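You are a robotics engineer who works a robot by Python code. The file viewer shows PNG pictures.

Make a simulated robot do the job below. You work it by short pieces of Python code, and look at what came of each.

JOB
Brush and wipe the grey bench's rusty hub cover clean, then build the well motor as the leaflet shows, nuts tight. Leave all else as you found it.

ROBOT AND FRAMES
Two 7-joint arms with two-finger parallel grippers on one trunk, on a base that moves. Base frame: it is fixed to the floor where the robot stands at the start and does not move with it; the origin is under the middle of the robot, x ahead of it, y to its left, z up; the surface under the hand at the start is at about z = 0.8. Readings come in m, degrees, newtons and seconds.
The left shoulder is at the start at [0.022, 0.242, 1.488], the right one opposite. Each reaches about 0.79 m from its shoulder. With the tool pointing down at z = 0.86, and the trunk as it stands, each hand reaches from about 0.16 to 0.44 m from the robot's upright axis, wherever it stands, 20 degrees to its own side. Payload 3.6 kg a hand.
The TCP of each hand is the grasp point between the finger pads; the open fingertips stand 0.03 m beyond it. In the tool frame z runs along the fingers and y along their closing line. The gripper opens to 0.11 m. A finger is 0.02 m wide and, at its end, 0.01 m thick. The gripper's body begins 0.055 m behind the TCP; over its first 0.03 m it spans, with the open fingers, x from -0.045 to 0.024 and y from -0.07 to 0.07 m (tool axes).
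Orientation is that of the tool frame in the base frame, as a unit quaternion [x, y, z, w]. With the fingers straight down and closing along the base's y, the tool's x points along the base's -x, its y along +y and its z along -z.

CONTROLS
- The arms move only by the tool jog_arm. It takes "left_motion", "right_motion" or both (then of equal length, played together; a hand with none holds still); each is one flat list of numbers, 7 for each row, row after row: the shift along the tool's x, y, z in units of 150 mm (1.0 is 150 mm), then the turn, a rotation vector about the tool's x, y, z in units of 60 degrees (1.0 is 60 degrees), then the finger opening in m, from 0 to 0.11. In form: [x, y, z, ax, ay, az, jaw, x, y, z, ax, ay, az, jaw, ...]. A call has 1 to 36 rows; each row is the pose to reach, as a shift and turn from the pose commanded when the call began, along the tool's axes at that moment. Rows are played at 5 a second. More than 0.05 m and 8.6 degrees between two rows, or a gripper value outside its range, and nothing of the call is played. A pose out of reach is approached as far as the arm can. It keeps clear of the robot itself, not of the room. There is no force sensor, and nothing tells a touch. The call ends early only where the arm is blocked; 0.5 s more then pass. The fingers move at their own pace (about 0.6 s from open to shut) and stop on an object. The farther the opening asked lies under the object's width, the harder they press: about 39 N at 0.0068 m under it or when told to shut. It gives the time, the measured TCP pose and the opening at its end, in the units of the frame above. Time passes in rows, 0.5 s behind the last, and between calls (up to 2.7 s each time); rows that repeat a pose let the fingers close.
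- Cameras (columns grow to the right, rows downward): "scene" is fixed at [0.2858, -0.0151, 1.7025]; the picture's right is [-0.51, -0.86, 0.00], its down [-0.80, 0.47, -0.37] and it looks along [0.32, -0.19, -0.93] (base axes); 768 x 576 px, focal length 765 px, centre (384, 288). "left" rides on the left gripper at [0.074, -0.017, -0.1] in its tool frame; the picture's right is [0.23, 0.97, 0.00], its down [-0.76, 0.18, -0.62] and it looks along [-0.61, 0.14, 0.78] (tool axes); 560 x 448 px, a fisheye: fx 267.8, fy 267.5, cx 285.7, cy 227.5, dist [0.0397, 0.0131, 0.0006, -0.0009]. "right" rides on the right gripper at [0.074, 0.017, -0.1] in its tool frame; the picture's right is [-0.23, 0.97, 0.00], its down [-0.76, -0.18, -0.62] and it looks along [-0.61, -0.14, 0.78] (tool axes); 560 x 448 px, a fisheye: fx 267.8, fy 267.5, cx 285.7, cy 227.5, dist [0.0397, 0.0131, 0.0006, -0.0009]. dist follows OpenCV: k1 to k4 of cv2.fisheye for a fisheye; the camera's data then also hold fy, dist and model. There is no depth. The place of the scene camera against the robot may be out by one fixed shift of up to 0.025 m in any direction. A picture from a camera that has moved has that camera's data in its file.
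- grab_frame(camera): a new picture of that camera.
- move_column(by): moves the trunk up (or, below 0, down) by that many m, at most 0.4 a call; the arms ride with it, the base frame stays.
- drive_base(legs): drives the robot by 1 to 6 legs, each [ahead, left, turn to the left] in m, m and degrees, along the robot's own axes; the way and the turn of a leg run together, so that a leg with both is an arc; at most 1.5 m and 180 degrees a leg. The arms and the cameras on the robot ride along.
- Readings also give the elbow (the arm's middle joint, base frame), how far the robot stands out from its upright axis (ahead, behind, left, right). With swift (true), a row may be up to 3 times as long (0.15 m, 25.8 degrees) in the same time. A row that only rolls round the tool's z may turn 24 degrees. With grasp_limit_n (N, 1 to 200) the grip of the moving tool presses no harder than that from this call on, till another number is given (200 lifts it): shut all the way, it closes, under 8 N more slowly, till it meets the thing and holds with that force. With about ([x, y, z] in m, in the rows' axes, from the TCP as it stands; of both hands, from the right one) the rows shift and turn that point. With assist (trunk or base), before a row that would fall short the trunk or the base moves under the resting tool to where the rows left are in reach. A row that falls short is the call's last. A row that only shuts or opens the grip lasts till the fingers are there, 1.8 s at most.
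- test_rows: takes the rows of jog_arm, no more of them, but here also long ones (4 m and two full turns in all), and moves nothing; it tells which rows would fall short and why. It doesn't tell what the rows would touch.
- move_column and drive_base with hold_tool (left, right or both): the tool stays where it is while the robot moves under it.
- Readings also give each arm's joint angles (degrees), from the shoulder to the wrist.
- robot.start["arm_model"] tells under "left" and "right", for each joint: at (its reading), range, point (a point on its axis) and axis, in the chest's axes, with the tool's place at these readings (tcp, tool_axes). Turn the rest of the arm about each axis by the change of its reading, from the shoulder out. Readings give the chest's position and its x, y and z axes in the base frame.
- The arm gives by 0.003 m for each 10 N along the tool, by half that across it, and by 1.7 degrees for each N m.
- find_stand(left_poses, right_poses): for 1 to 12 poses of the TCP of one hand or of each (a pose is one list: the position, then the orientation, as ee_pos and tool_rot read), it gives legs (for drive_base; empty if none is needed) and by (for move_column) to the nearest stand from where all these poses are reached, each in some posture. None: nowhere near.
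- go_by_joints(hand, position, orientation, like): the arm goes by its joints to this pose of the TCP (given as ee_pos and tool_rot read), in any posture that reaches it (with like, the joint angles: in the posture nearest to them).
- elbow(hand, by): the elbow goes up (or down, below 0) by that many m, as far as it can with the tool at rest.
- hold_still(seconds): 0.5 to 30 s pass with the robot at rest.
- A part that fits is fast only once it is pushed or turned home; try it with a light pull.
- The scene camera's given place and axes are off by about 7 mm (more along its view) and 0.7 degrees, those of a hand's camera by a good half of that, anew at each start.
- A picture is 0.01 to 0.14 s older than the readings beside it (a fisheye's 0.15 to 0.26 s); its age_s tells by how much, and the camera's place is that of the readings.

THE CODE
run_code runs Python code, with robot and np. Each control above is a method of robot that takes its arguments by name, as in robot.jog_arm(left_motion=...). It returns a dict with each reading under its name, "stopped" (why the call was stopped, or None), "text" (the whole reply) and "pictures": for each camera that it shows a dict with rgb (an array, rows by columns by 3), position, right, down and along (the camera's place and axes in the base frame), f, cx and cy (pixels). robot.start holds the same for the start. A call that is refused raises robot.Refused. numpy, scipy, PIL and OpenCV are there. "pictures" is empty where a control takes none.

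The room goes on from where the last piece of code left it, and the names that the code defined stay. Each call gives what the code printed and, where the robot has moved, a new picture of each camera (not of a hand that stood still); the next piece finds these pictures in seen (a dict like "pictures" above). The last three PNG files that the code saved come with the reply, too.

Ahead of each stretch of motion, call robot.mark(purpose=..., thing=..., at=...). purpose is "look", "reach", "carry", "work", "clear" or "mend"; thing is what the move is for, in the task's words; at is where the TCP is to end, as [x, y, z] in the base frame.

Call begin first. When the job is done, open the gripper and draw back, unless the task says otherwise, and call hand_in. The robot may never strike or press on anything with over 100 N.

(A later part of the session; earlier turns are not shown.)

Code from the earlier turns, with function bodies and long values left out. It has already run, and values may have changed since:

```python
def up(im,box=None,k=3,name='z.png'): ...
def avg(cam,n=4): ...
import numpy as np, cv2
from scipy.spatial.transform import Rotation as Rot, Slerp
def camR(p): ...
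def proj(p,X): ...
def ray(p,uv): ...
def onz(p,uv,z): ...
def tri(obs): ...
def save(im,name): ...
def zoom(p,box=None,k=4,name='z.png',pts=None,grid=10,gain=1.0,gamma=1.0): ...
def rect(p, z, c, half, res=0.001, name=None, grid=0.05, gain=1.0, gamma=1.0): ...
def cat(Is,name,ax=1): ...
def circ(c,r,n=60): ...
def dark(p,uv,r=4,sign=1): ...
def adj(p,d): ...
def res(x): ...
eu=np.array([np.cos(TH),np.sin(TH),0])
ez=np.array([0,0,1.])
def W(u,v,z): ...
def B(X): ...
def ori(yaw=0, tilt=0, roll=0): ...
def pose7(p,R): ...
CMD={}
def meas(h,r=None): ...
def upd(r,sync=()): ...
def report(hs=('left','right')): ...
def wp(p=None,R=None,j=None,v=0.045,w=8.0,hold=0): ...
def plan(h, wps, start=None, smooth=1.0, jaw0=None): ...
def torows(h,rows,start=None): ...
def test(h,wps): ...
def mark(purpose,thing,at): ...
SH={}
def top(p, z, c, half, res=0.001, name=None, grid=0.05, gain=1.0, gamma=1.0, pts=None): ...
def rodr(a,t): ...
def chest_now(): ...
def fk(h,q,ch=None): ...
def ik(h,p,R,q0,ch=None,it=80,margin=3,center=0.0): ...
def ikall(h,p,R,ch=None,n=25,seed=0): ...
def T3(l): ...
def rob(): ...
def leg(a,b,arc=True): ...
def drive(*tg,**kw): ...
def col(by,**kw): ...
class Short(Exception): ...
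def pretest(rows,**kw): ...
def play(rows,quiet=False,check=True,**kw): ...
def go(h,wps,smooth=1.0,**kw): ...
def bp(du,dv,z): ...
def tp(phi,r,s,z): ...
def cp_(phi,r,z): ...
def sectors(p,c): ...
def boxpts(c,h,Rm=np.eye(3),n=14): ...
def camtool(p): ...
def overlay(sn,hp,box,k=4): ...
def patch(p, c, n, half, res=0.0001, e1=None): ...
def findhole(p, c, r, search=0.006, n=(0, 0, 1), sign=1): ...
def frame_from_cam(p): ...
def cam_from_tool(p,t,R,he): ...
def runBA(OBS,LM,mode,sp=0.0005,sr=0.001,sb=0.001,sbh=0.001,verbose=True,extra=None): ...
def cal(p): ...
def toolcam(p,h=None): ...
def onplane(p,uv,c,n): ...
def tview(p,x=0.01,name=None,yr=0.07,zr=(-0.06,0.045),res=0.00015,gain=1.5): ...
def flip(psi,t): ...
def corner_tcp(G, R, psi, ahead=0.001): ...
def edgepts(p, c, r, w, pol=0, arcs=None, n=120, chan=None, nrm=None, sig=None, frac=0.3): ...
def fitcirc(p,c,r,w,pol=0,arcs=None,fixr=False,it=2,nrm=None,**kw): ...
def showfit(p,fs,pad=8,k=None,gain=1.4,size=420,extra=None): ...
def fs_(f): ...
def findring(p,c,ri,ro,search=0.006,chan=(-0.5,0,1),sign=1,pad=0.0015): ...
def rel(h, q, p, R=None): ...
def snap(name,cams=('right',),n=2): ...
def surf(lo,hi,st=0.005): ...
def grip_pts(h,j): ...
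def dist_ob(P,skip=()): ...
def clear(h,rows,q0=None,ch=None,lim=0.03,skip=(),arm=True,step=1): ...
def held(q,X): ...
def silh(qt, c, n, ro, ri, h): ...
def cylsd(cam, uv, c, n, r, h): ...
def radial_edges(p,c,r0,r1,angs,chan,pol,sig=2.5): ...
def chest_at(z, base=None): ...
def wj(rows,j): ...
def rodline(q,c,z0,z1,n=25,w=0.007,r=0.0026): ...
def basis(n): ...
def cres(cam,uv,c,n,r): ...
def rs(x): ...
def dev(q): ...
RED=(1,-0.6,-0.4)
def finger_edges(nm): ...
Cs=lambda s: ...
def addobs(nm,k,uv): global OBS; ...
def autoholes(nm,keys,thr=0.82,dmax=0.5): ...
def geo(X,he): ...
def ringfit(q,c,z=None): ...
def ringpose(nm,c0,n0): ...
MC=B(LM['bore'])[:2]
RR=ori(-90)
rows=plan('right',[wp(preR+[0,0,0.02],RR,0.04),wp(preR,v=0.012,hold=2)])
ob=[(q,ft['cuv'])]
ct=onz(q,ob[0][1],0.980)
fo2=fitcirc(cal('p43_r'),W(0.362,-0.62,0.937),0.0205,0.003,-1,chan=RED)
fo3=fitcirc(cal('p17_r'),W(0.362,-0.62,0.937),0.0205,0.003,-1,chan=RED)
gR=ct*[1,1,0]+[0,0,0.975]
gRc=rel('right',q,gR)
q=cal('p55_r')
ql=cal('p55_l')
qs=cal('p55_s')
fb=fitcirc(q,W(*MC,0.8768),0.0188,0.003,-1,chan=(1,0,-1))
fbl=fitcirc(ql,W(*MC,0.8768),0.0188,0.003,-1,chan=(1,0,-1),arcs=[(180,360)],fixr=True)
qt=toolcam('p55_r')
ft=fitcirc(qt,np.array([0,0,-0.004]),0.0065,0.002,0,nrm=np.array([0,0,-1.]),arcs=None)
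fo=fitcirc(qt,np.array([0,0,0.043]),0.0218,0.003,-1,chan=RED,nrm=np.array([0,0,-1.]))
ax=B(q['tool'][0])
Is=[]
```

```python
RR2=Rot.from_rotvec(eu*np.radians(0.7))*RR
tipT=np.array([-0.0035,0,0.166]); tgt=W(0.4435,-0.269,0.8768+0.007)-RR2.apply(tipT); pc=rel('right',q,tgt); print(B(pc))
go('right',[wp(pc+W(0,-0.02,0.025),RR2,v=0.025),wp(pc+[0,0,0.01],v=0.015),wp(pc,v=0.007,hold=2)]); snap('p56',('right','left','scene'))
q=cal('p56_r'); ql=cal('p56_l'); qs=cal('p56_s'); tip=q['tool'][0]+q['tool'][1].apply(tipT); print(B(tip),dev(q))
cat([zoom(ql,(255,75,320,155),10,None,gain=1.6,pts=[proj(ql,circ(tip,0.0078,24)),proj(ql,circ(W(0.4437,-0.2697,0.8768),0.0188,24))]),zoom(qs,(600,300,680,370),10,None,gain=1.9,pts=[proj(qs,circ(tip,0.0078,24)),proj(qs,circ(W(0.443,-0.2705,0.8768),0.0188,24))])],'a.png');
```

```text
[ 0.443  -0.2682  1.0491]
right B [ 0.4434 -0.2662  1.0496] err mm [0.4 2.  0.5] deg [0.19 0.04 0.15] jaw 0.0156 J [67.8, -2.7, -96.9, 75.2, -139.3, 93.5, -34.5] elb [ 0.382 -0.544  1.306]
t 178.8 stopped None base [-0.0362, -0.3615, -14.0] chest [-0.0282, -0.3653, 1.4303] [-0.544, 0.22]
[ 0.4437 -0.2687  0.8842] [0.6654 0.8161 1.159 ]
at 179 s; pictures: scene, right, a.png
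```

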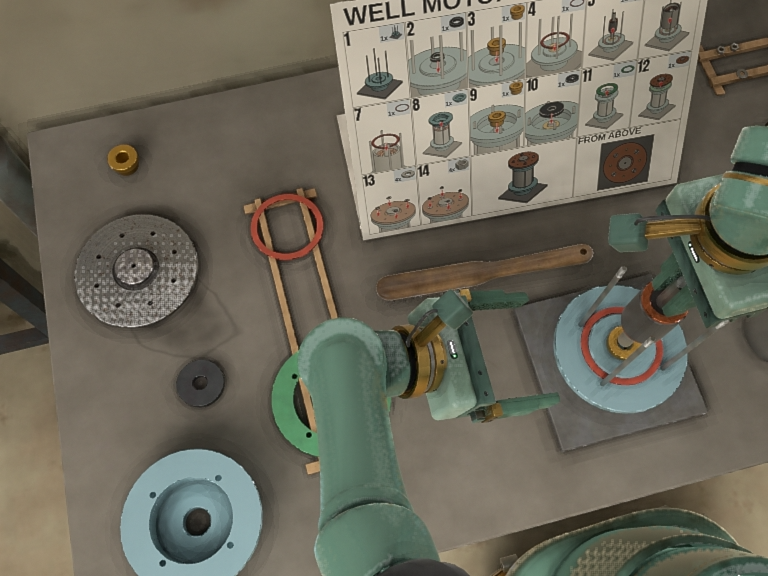

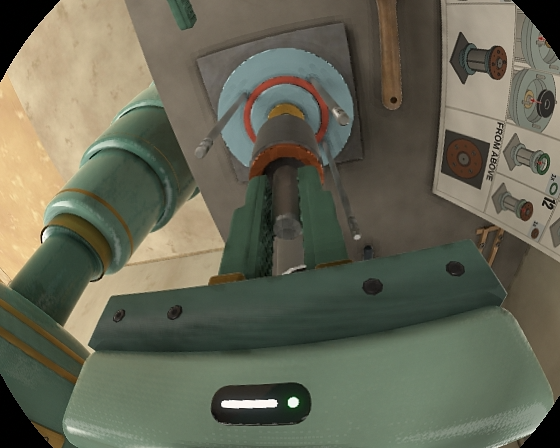

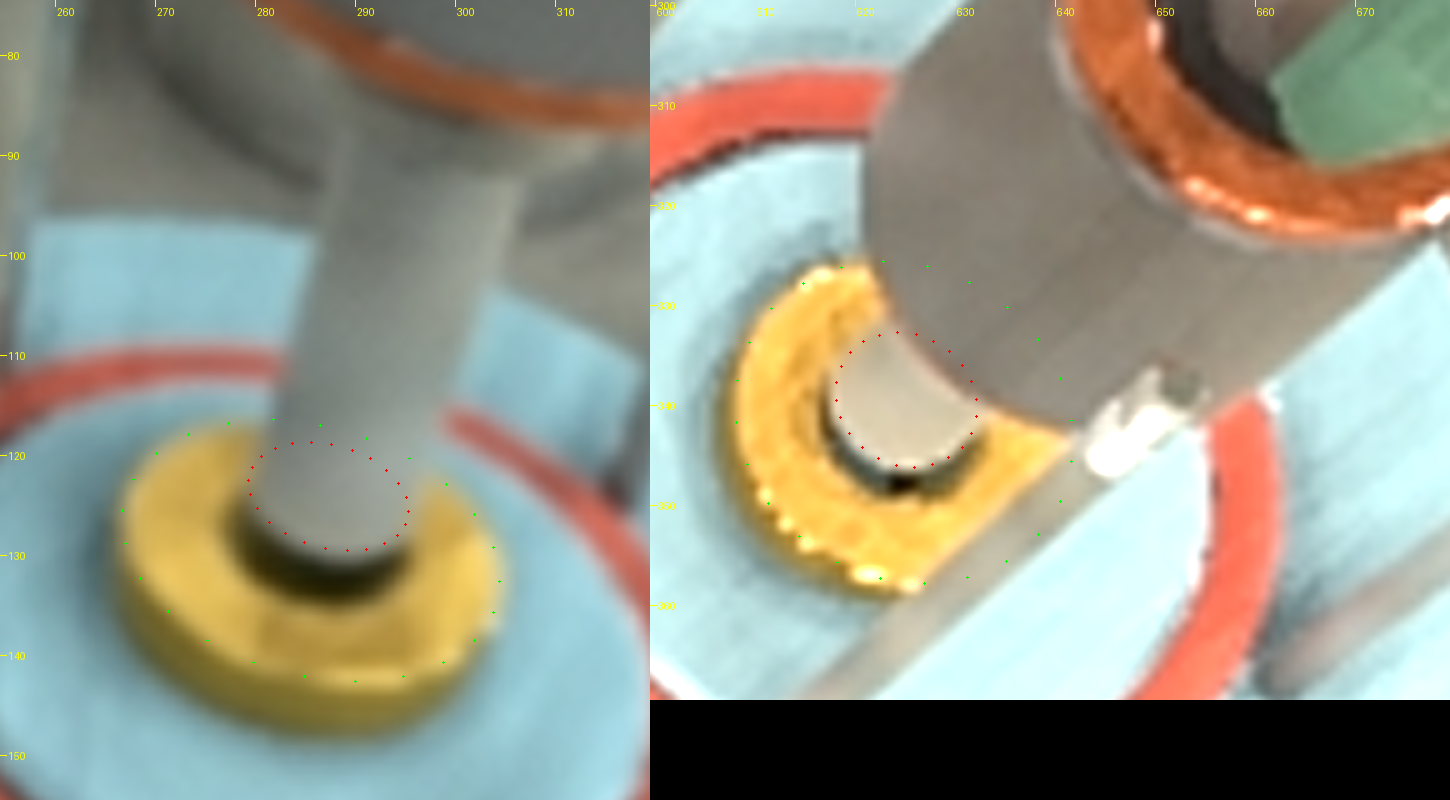

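```python
mark('work','insert the rotor',W(*MC,1.01))
p0_=CMD['right'][0]+W(-0.0002,-0.0012,0)
go('right',[wp(p0_+[0,0,-0.003],v=0.005),wp(p0_+[0,0,-0.018],v=0.005,hold=1)]); snap('p57',('right','left')); q=cal('p57_r'); print(dev(q))
zoom(SH['p57_l'],(255,75,320,155),8,'a.png',gain=1.6);
```

```text
right B [ 0.4424 -0.2681  1.031 ] err mm [-0.3  1.2 -0.1] deg [-0.1  -0.16 -0.01] jaw 0.0156 J [65.8, -3.3, -97.8, 72.8, -139.8, 91.4, -34.6] elb [ 0.379 -0.543  1.294]
t 180.4 stopped None base [-0.0362, -0.3615, -14.0] chest [-0.0282, -0.3654, 1.4302] [-0.544, 0.22]
[ 0.1286  1.0291 -0.4829]
at 180 s; pictures: scene, right, a.png
```

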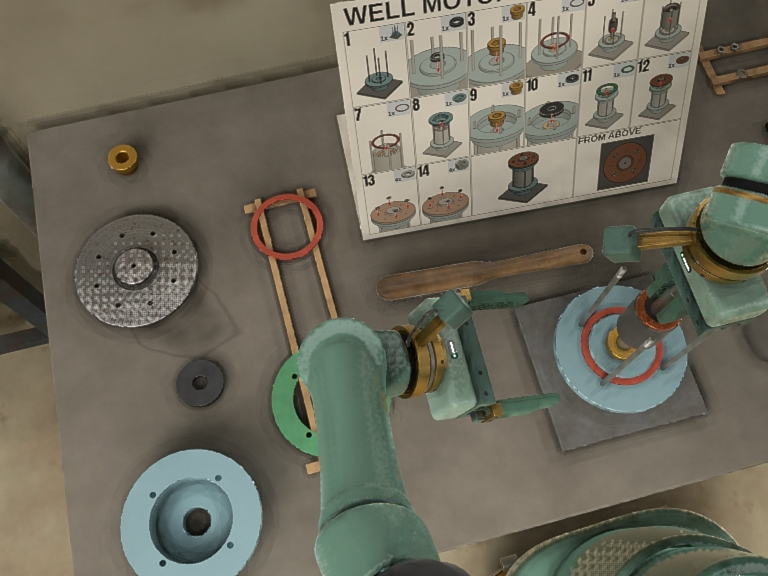

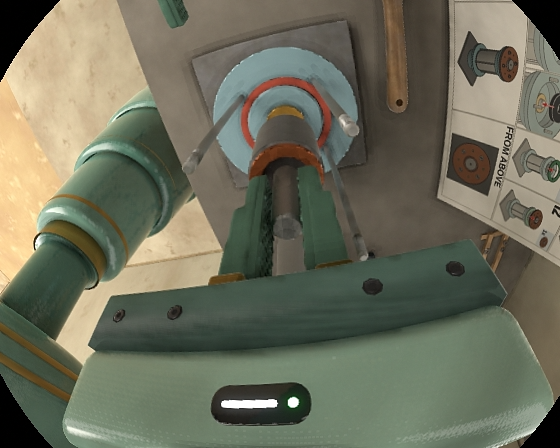

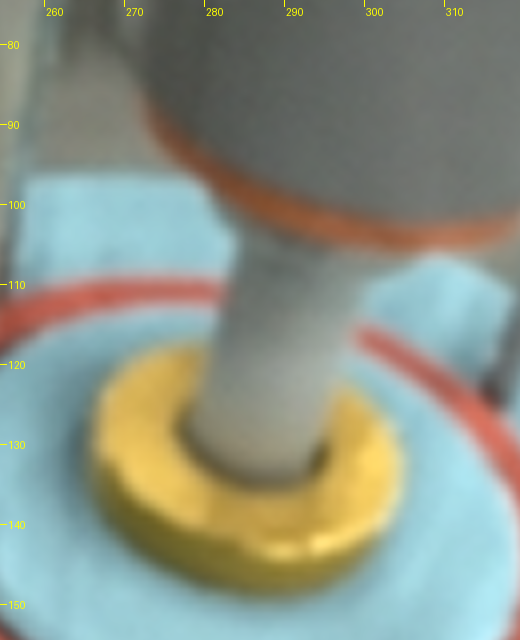

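```python
def zerr(h): return (meas(h)[0]-CMD[h][0])[2]*1000
for d in (0.017,0.008,0.007,0.007):
    go('right',[wp(CMD['right'][0]-[0,0,d],v=0.006,hold=1)])
    if zerr('right')>2.2: break
snap('p58',('right','left')); q=cal('p58_r'); print(dev(q),B(q['tool'][0]+q['tool'][1].apply(tipT)))
cat([zoom(SH['p58_l'],(240,20,350,165),5,None,gain=1.6),zoom(SH['p58_r'],(220,110,350,280),4,None,gain=1.3)],'a.png');
```

```text
right B [ 0.4414 -0.2685  1.0145] err mm [-1.4  0.8  0.4] deg [-0.04 -0.07 -0.01] jaw 0.0156 J [64.1, -3.9, -98.3, 70.4, -140.1, 89.4, -35.0] elb [ 0.372 -0.538  1.288]
t 181.7 stopped None base [-0.0362, -0.3615, -14.0] chest [-0.0282, -0.3653, 1.4302] [-0.544, 0.22]
right B [ 0.4426 -0.2675  1.0074] err mm [-0.2  1.9  1.3] deg [-0.04 -0.07  0.06] jaw 0.0156 J [63.3, -4.4, -98.6, 68.8, -140.2, 88.5, -35.3] elb [ 0.37  -0.537  1.282]
t 182.8 stopped None base [-0.0362, -0.3615, -14.0] chest [-0.0282, -0.3653, 1.4302] [-0.544, 0.22]
right B [ 0.4429 -0.2675  0.9994] err mm [0.1 1.9 0.3] deg [ 0.13 -0.05  0.06] jaw 0.0156 J [62.4, -4.8, -98.8, 67.4, -140.2, 87.5, -35.6] elb [ 0.367 -0.534  1.279]
t 184.3 stopped None base [-0.0362, -0.3615, -14.0] chest [-0.0282, -0.3654, 1.4302] [-0.544, 0.22]
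right B [ 0.441  -0.2674  0.996 ] err mm [-1.8  2.   3.9] deg [-0.04 -0.07  0.06] jaw 0.0156 J [62.1, -5.2, -99.0, 66.6, -140.3, 87.2, -35.6] elb [ 0.368 -0.533  1.276]
t 185.1 stopped None base [-0.0362, -0.3616, -14.0] chest [-0.0285, -0.3643, 1.431] [-0.544, 0.22]
[-1.0818  2.0232  4.0489] [ 0.442  -0.2691  0.8301]
at 185 s; pictures: scene, right, a.png
```

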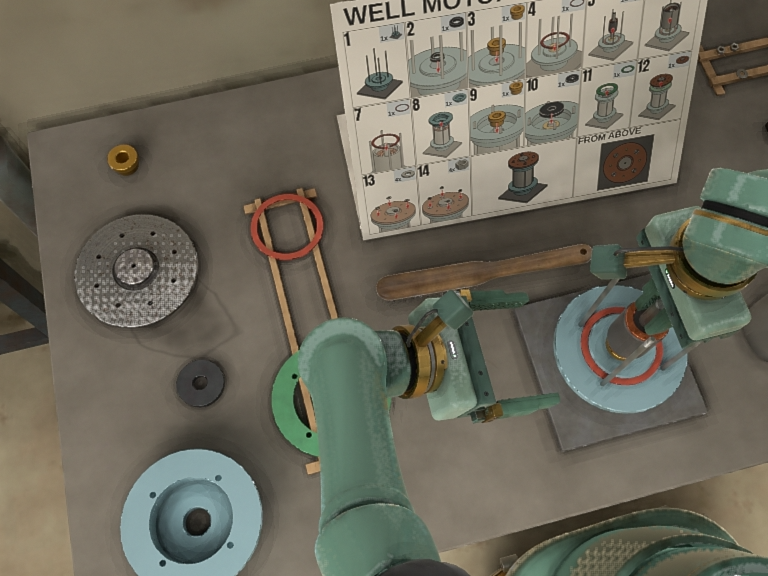

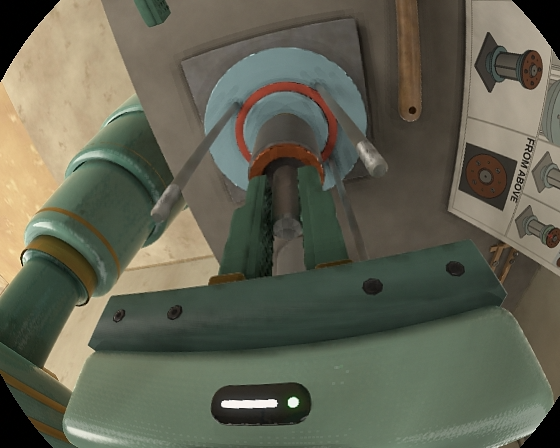

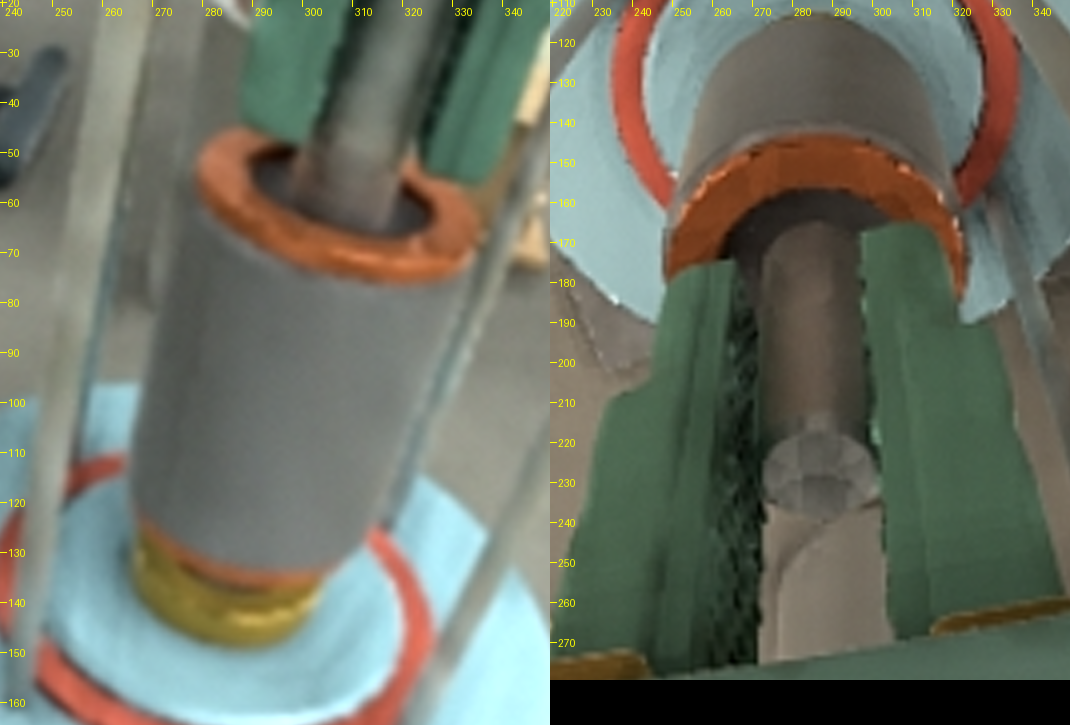

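```python
p0_=CMD['right'][0]; mark('clear','rotor',p0_+[0,0,0.09])
go('right',[wp(p0_+[0,0,0.003],v=0.005,hold=1),wp(j=0.035,hold=1),wp(p0_+[0,0,0.045],v=0.03)],quiet=True)
preT=W(0.419,-0.494,0.965); mark('reach','stator',W(0.419,-0.493,0.91))
rows=plan('right',[wp(p0_+W(0,-0.03,0.085),j=0.05,v=0.04),wp(W(0.425,-0.42,1.06),RR,0.11),wp(preT+[0,0,0.025]),wp(preT,v=0.012,hold=2)]); clear('right',rows,skip=('rotor','shaft'))
play({'right':rows}); snap('p59',('right','left','scene'))
q=cal('p59_r'); ob=[];Is=[]
for nm in ('p59_r','p43_r','p2_r','p48_l'):
    qq=cal(nm); f=fitcirc(qq,W(0.420,-0.492,0.908),0.0395,0.003,1,chan=(-0.3,0.5,1)); print(nm,fs_(f)); ob.append((qq,f['cuv']))
print(T3(ob)); zoom(q,(170,60,410,290),4,'a.png',gain=1.3,pts=[fitcirc(q,W(0.420,-0.492,0.908),0.0395,0.003,1,chan=(-0.3,0.5,1))['uv']]);
```

```text
rows 11 ikerr 0.0001 q [  59.   34. -102.   99. -146.   80.  -35.] elbow [ 0.34 -0.74  1.28] [(12.5, 'fing', 'rod1', 1), (12.5, 'fing', 'rod3', 1), (26.6, 'fing', 'stator', 10)]
right B [ 0.4176 -0.4919  0.9658] err mm [-1.4  2.1  0.8] deg [ 0.02 -0.16 -0.01] jaw 0.1089 J [59.1, 33.6, -101.8, 99.6, -146.2, 79.9, -35.1] elb [ 0.339 -0.744  1.283]
t 189.2 stopped None base [-0.0362, -0.3615, -14.0] chest [-0.0294, -0.3652, 1.4315] [-0.544, 0.22]
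p59_r c [ 423.81 -488.06  908.  ] r 37.84 n 88/111 rms 0.16
p43_r c [ 423.53 -488.8   908.  ] r 38.36 n 115/119 rms 0.28
p2_r c [ 424.56 -488.88  908.  ] r 38.73 n 117/118 rms 0.46
p48_l c [ 423.03 -492.86  908.  ] r 39.03 n 96/96 rms 0.42
(array([ 0.4236, -0.489 ,  0.9097]), [[0.1, 2.4], [-0.3, -0.1], [0.3, 0.1], [-0.4, 0.9]])
at 189 s; pictures: scene, right, a.png
```

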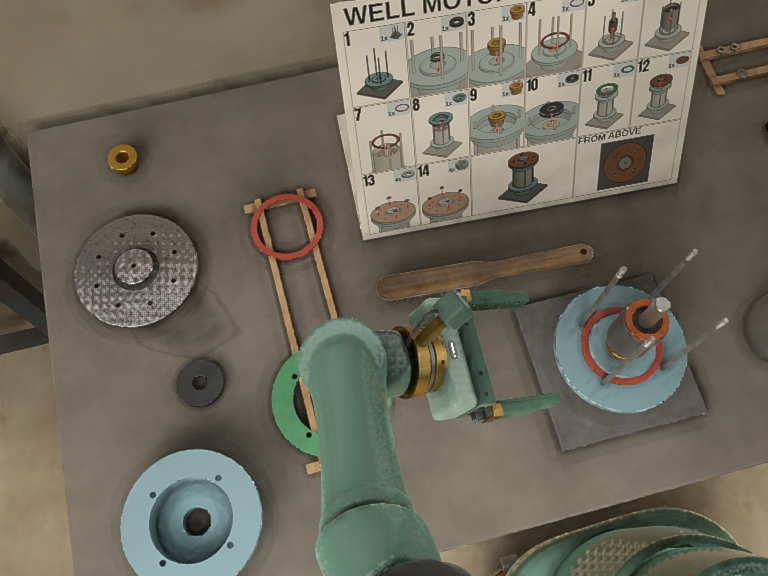

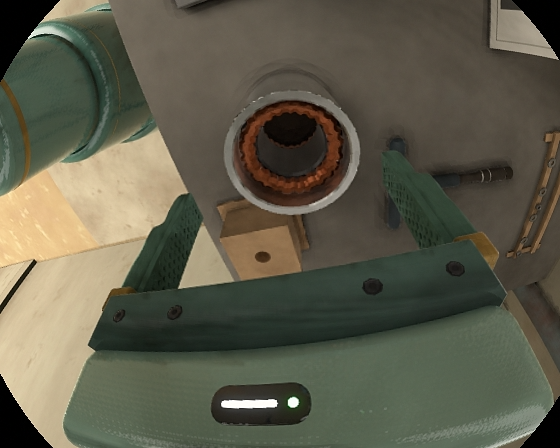

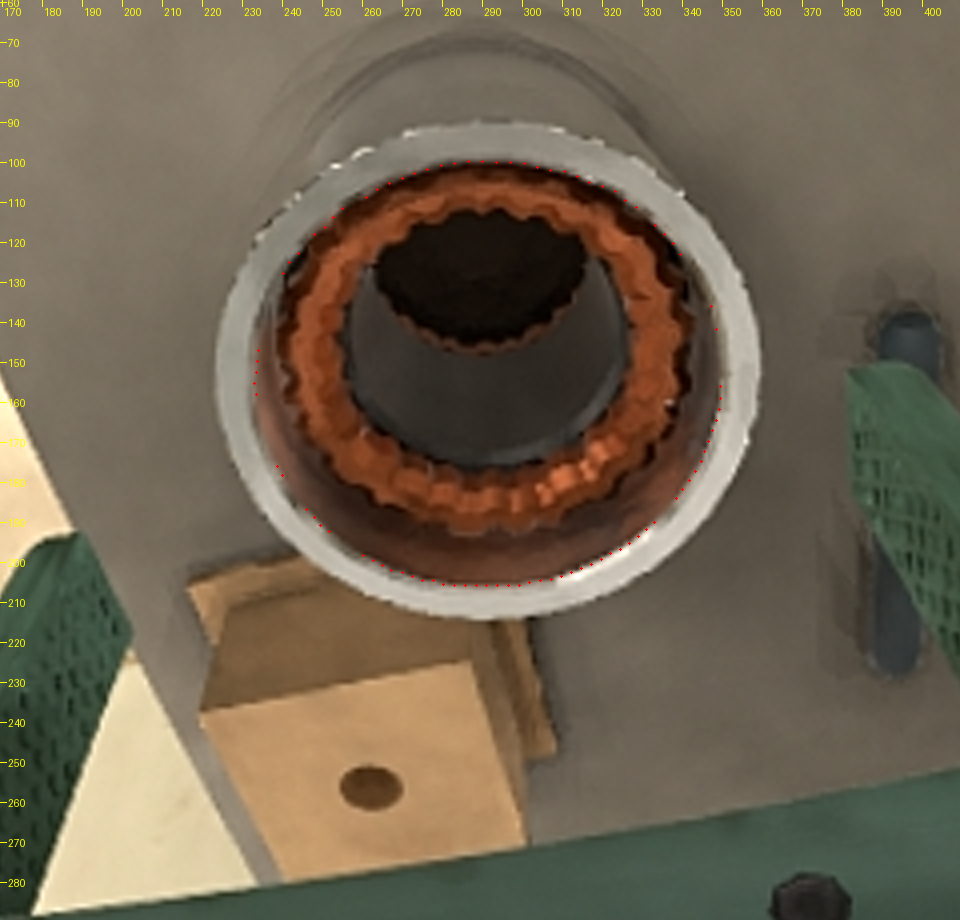

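```python
fo=fitcirc(q,W(0.4238,-0.488,0.909),0.0445,0.002,-1); print(fs_(fo)); gT=fo['c']*[1,1,0]+[0,0,0.915]; gTc=rel('right',q,gT)
go('right',[wp(gTc+[0,0,0.025],j=0.105,v=0.02),wp(gTc,v=0.015,hold=1),wp(j=0.0,hold=1)],grasp_limit_n=200); snap('p60',('right',))
q60=cal('p60_r'); fi=fitcirc(q60,fo['c'],0.0379,0.002,1,chan=(-0.3,0.5,1)); print(fs_(fi)); tT=held(q60,fi['c']); nTT=q60['tool'][1].inv().apply(ez); print(tT)
mark('carry','stator',W(*MC,0.98))
go('right',[wp(gTc+[0,0,0.03],v=0.012,hold=1)]); snap('p61',('right','left'))
cat([zoom(SH[n],(170,100,410,290),3.5,None,gain=1.3,pts=[fi['uv']]) for n in ('p60_r','p61_r')],'a.png');
```

```text
c [ 423.79 -488.15  909.  ] r 44.09 n 117/119 rms 0.22
right B [ 0.4241 -0.4873  0.9157] err mm [-0.5  2.6  1. ] deg [ 0.09 -0.07 -0.01] jaw 0.089 J [54.0, 29.1, -101.6, 88.4, -145.7, 73.4, -36.8] elb [ 0.333 -0.718  1.249]
t 191.5 stopped None base [-0.0362, -0.3615, -14.0] chest [-0.0296, -0.365, 1.4315] [-0.544, 0.22]
c [ 425.15 -487.92  909.  ] r 38.46 n 89/102 rms 0.13
[-0.0007  0.0005  0.0059]
right B [ 0.424  -0.4887  0.9454] err mm [-0.6  1.2  0.7] deg [0.14 0.18 0.15] jaw 0.089 J [57.3, 31.4, -101.8, 94.5, -145.5, 77.3, -36.1] elb [ 0.338 -0.731  1.27 ]
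t 192.7 stopped None base [-0.0362, -0.3615, -14.0] chest [-0.0274, -0.3675, 1.4313] [-0.544, 0.22]
at 193 s; pictures: scene, right, a.png
```

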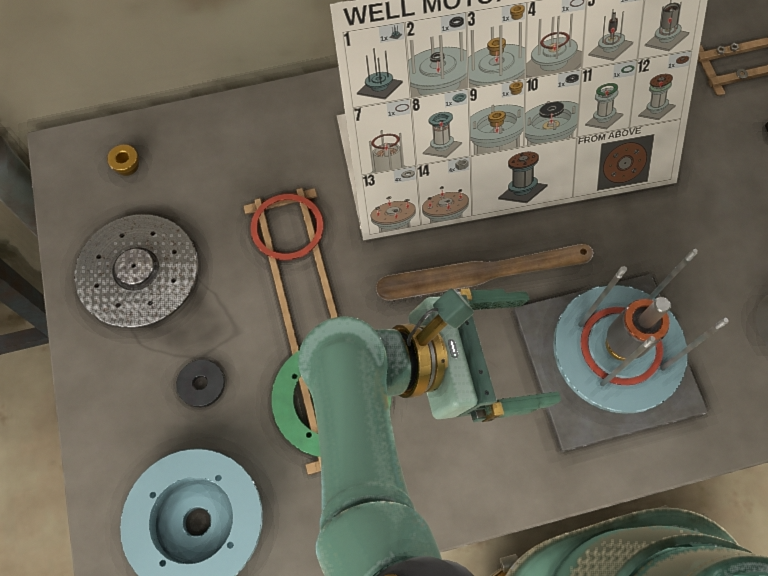

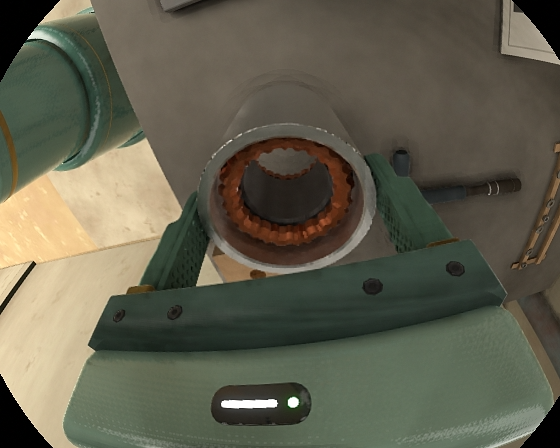

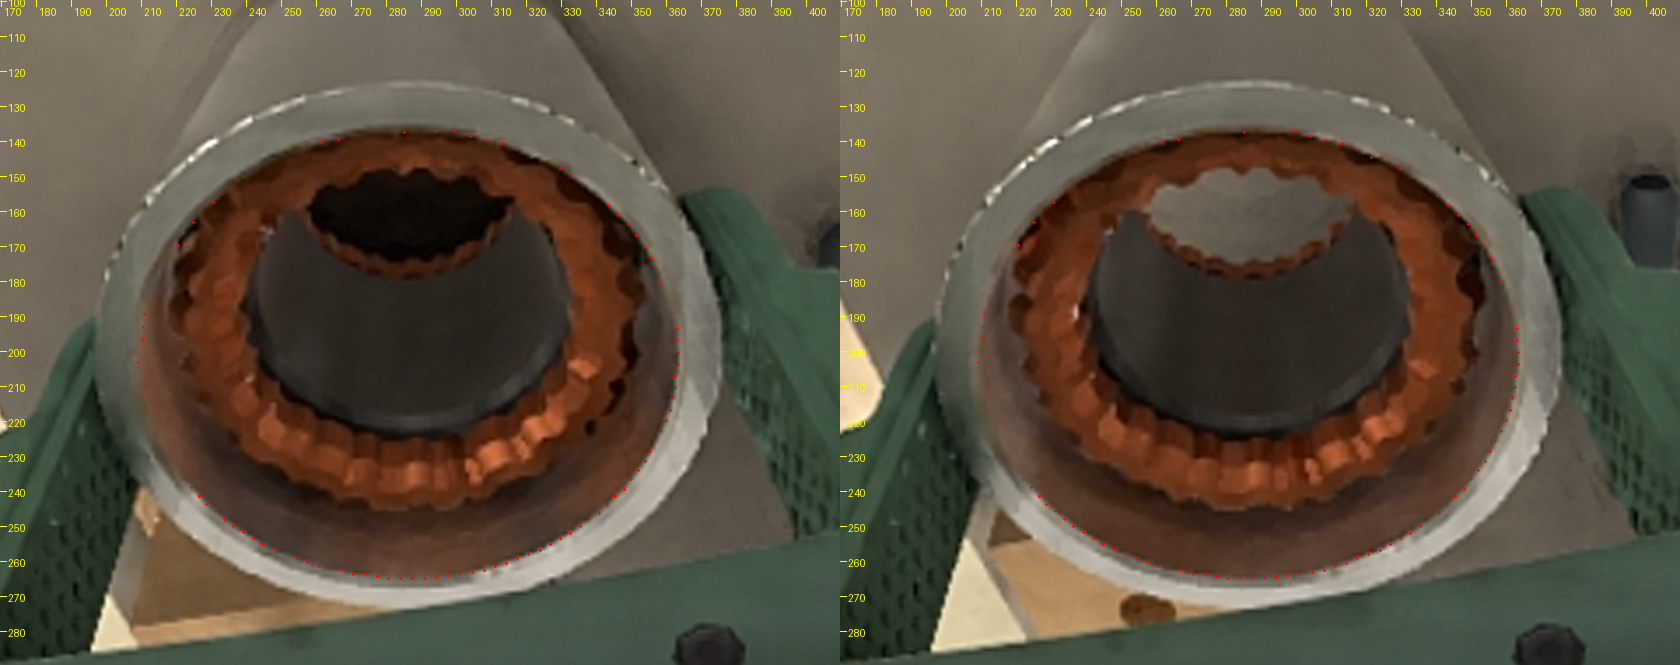

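```python
HT=0.1085; bT=tT-HT*nTT
q=cal('p61_r'); print(B(q['tool'][1].apply(nTT)))
tgt=W(0.4432,-0.2693,1.043)-q['tool'][1].apply(bT); pc=rel('right',q,tgt); print(B(pc))
go('right',[wp(W(0.43,-0.46,1.13),v=0.035),wp(pc+W(0,-0.10,0.018),v=0.035),wp(pc+[0,0,0.012],v=0.025),wp(pc,v=0.007,hold=2)]); snap('p62',('right','left','scene'))
q=cal('p62_r'); ql=cal('p62_l'); qs=cal('p62_s'); bc=q['tool'][0]+q['tool'][1].apply(bT); print(B(bc),dev(q))
RT=np.array([W(*(np.array([0.443,-0.2694])+0.036*np.array([a,b])),1.033) for a,b in ((1,1),(1,-1),(-1,1),(-1,-1))])
cat([zoom(q,(200,60,380,240),4.5,None,gain=1.4,pts=[proj(q,circ(bc,0.045,48)),proj(q,RT)]),zoom(qs,(600,220,768,390),4.8,None,gain=1.5,pts=[proj(qs,circ(bc,0.045,48)),proj(qs,RT),proj(qs,circ(W(0.443,-0.2694,1.0),0.008,16))])],'a.png');
```

```text
[0.0046 0.0017 1.    ]
[ 0.443  -0.2696  1.1568]
right B [ 0.4427 -0.2675  1.1564] err mm [-0.3  2.  -0.4] deg [-0.02  0.16  0.15] jaw 0.089 J [79.5, -0.9, -91.8, 85.1, -134.6, 105.8, -35.0] elb [ 0.409 -0.556  1.367]
t 196.8 stopped None base [-0.0362, -0.3615, -14.0] chest [-0.0269, -0.366, 1.4303] [-0.544, 0.22]
[ 0.4425 -0.2681  1.042 ] [-0.3635  2.1162 -0.4166]
at 197 s; pictures: scene, right, a.png
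```

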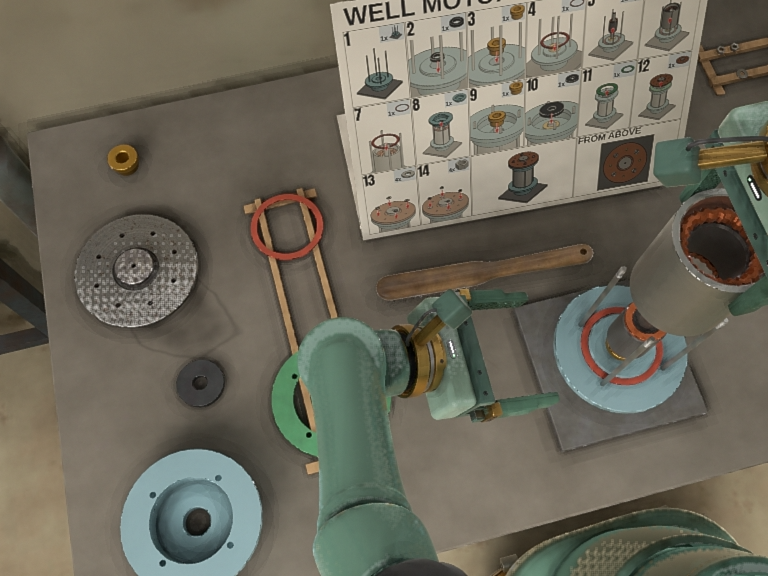

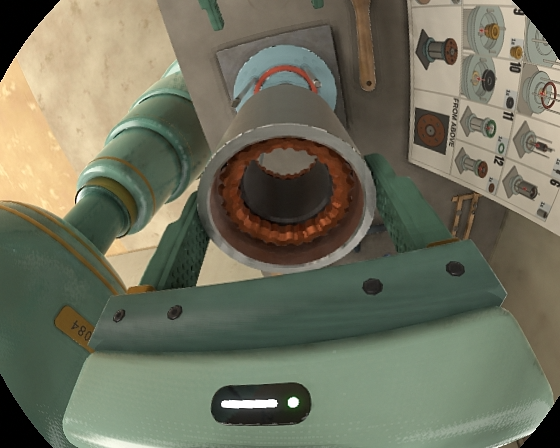

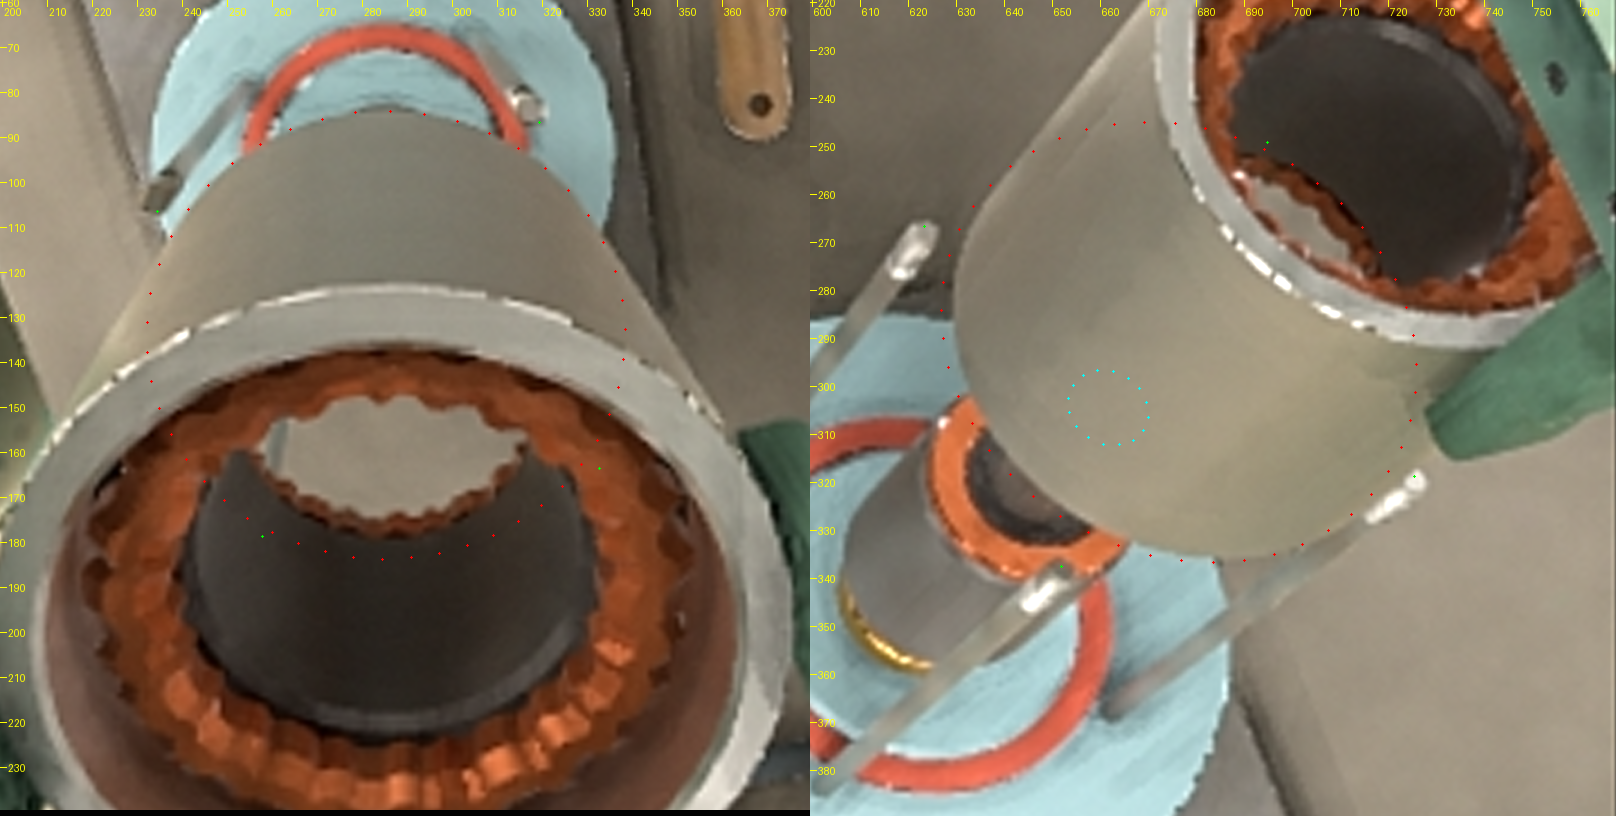

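```python
mark('work','lower the stator over the rotor',W(*MC,0.98))
p0_=CMD['right'][0]
go('right',[wp(p0_+[0,0,-0.02],v=0.008),wp(p0_+[0,0,-0.07],v=0.018),wp(p0_+[0,0,-0.09],v=0.008,hold=2)]); snap('p63',('right','left','scene'))
q=cal('p63_r'); ql=cal('p63_l'); qs=cal('p63_s'); bc=q['tool'][0]+q['tool'][1].apply(bT); print(B(bc),dev(q))
fo=fitcirc(q,W(*MC,0.8645),0.0463,0.003,-1,chan=RED); print(fs_(fo))
cat([zoom(q,(200,60,380,240),4.5,None,gain=1.6,pts=[proj(q,circ(bc,0.045,48))]),zoom(ql,(235,0,365,180),4.5,None,gain=1.5,pts=[proj(ql,circ(bc,0.045,48))])],'a.png');
```

```text
right B [ 0.4423 -0.2695  1.0677] err mm [-0.6  0.1  0.9] deg [-0.02  0.16  0.15] jaw 0.089 J [70.3, -2.4, -96.8, 77.7, -138.2, 96.1, -34.1] elb [ 0.39  -0.55   1.316]
t 199.0 stopped None base [-0.0362, -0.3615, -14.0] chest [-0.0269, -0.3662, 1.4303] [-0.544, 0.22]
[ 0.4425 -0.2696  0.9519] [-0.3958  0.9204 -0.5362]
c [ 443.44 -268.28  864.5 ] r 46.33 n 48/54 rms 0.30
at 199 s; pictures: scene, right, a.png
```

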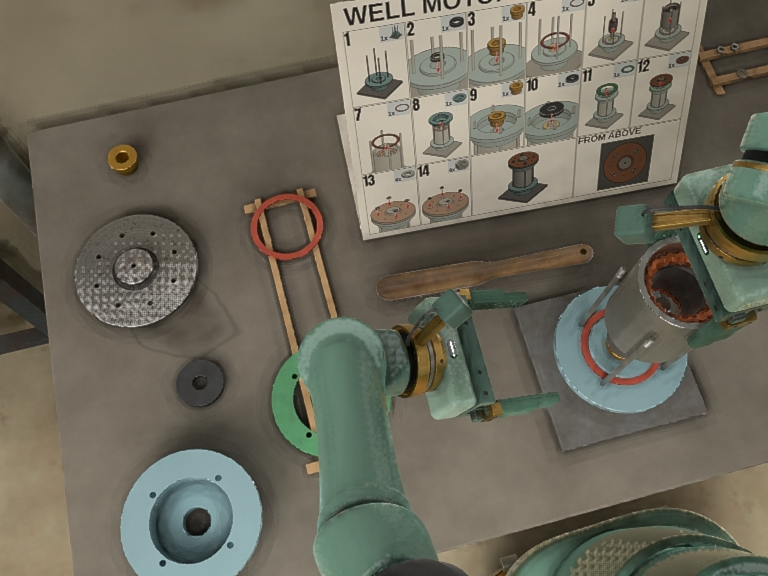

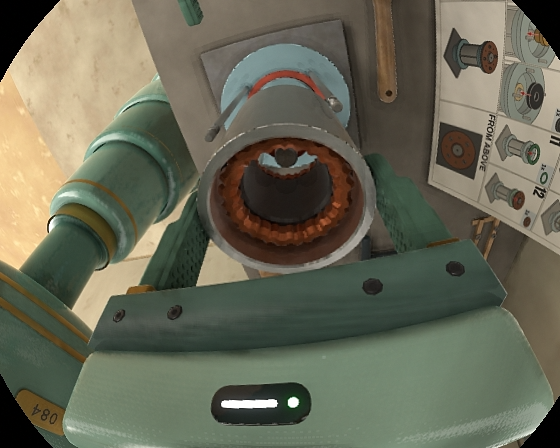

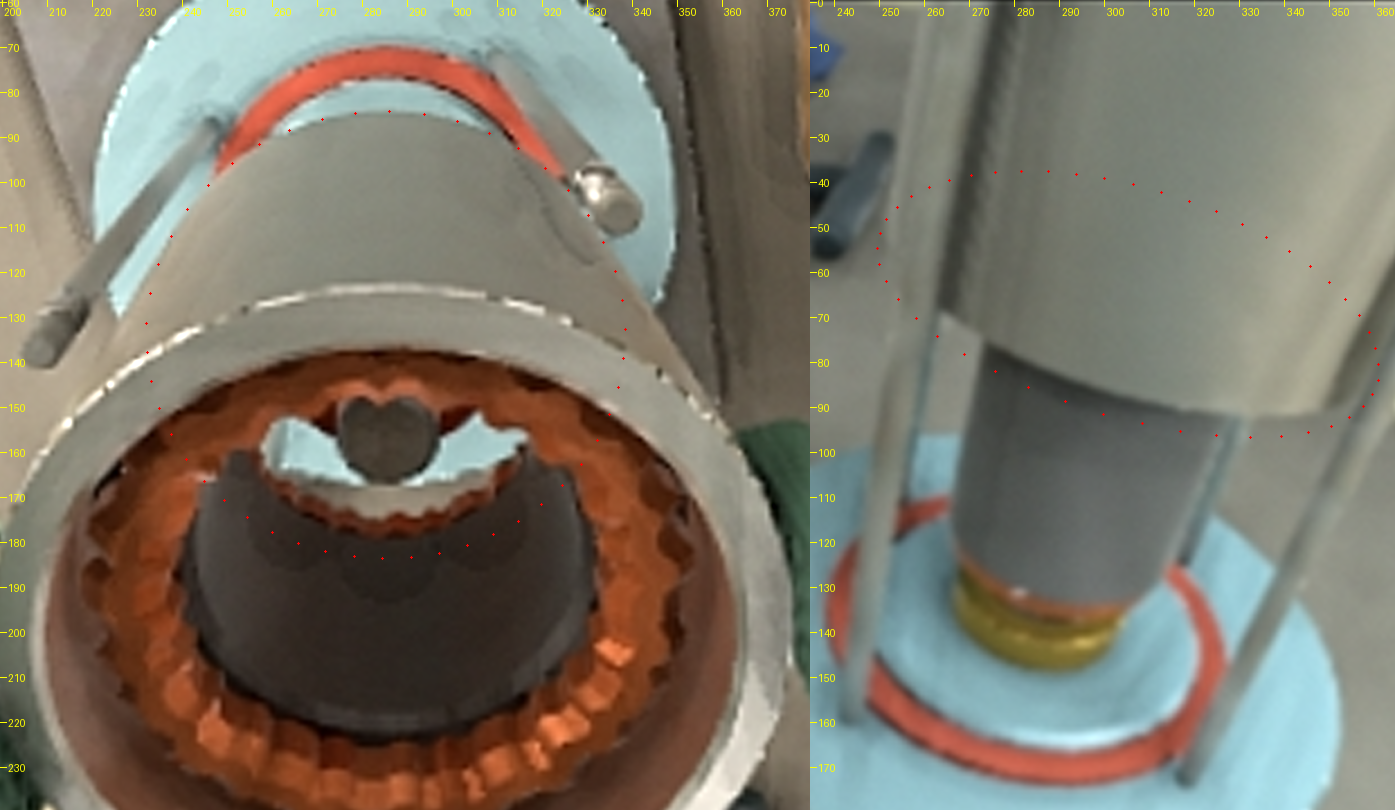

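```python
ft=fitcirc(q,onz(q,np.array([285.5,156.3]),0.9985),0.0078,0.0015,1,chan=(0,0.5,1),arcs=[(170,370)]); print(fs_(ft),'stator axis',B(q['tool'][0]+q['tool'][1].apply(tT-0.06*nTT)))
d=np.clip((B(fo['c'])-B(bc))[:2]*0.6,-0.001,0.001); print(d)
p0_=CMD['right'][0]+W(d[0],d[1],0)
for dz in (0.020,0.035):
    go('right',[wp(p0_-[0,0,dz],v=0.006,hold=1)])
    if zerr('right')>2.5: break
snap('p64',('right','left')); q=cal('p64_r'); print(dev(q))
zoom(q,(170,60,410,290),3.5,'a.png',gain=1.6,pts=[fi['uv']]);
```

```text
c [ 443.36 -267.21  998.5 ] r 7.89 n 60/60 rms 0.17 stator axis [ 0.4427 -0.2695  1.0004]
[0.0006 0.0008]
right B [ 0.4425 -0.2679  1.0481] err mm [-1.   0.9  1.3] deg [0.14 0.18 0.15] jaw 0.089 J [68.2, -3.2, -97.7, 74.9, -138.7, 93.8, -34.4] elb [ 0.384 -0.544  1.307]
t 200.2 stopped None base [-0.0362, -0.3615, -14.0] chest [-0.0269, -0.3661, 1.4303] [-0.544, 0.22]
right B [ 0.4428 -0.2682  1.0323] err mm [-0.7  0.5  0.5] deg [0.07 0.09 0.15] jaw 0.089 J [66.6, -3.6, -98.3, 72.9, -139.1, 92.0, -34.6] elb [ 0.38  -0.541  1.3  ]
t 201.3 stopped None base [-0.0362, -0.3615, -14.0] chest [-0.0269, -0.3661, 1.4303] [-0.544, 0.22]
[-1.249  -0.0887  0.6177]
at 201 s; pictures: scene, right, a.png
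```

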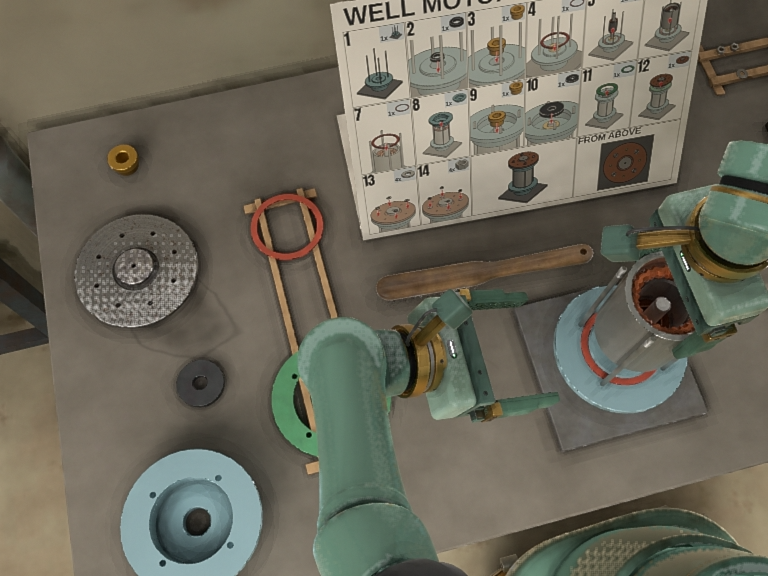

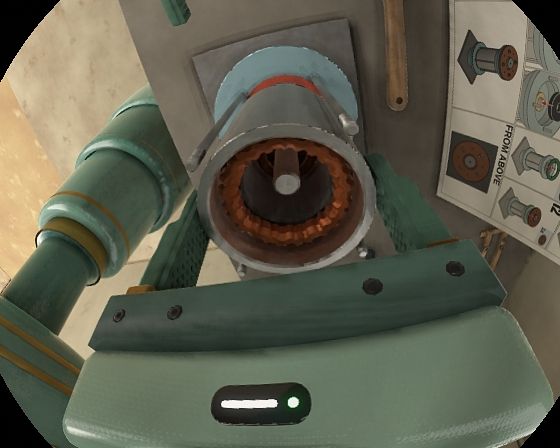

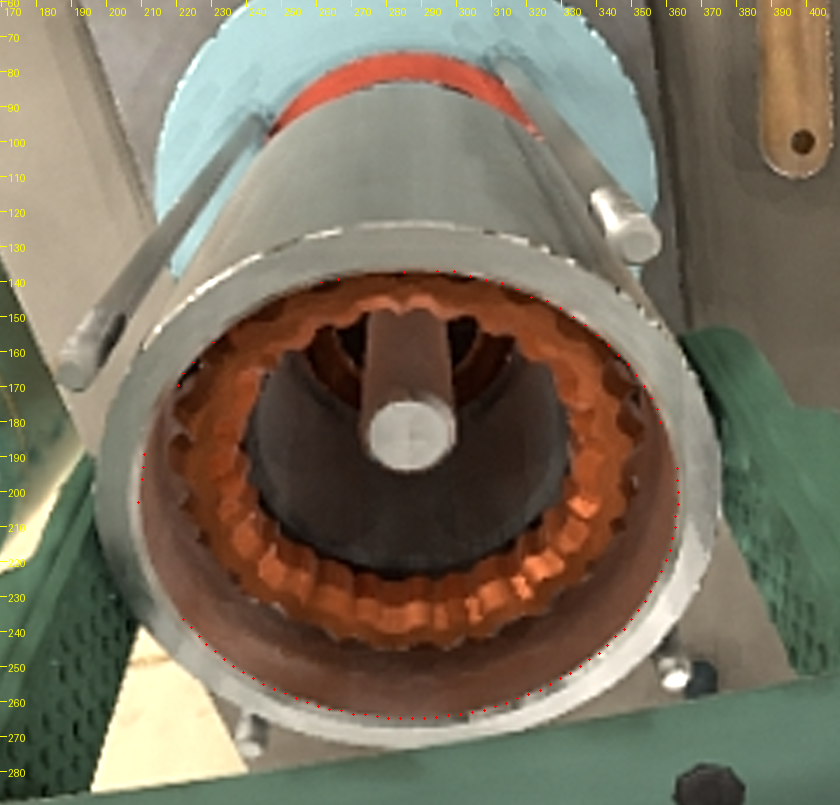

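```python
p0_=CMD['right'][0]
go('right',[wp(p0_-[0,0,0.036],v=0.012),wp(p0_-[0,0,0.046],v=0.006,hold=2)]); snap('p65',('right','left','scene'))
q=cal('p65_r'); ql=cal('p65_l'); bT=tT-0.106*nTT; bc=q['tool'][0]+q['tool'][1].apply(bT); print(B(bc),dev(q))
cat([zoom(ql,(225,80,350,190),7,None,gain=1.6,pts=[proj(ql,circ(bc,0.045,48)),proj(ql,circ(W(0.4437,-0.2697,0.8645),0.0463,48))]),zoom(SH['p65_s'],(570,290,690,400),7,None,gain=1.5)],'a.png');
```

```text
right B [ 0.4428 -0.2674  0.986 ] err mm [-0.8  1.4  0.2] deg [0.07 0.09 0.15] jaw 0.089 J [61.6, -6.0, -99.9, 64.7, -139.7, 86.3, -36.0] elb [ 0.367 -0.53   1.276]
t 202.8 stopped None base [-0.0362, -0.3615, -14.0] chest [-0.0268, -0.366, 1.4303] [-0.544, 0.22]
[ 0.4425 -0.2682  0.8741] [-1.0704  1.4811  0.2427]
at 203 s; pictures: scene, right, a.png
```

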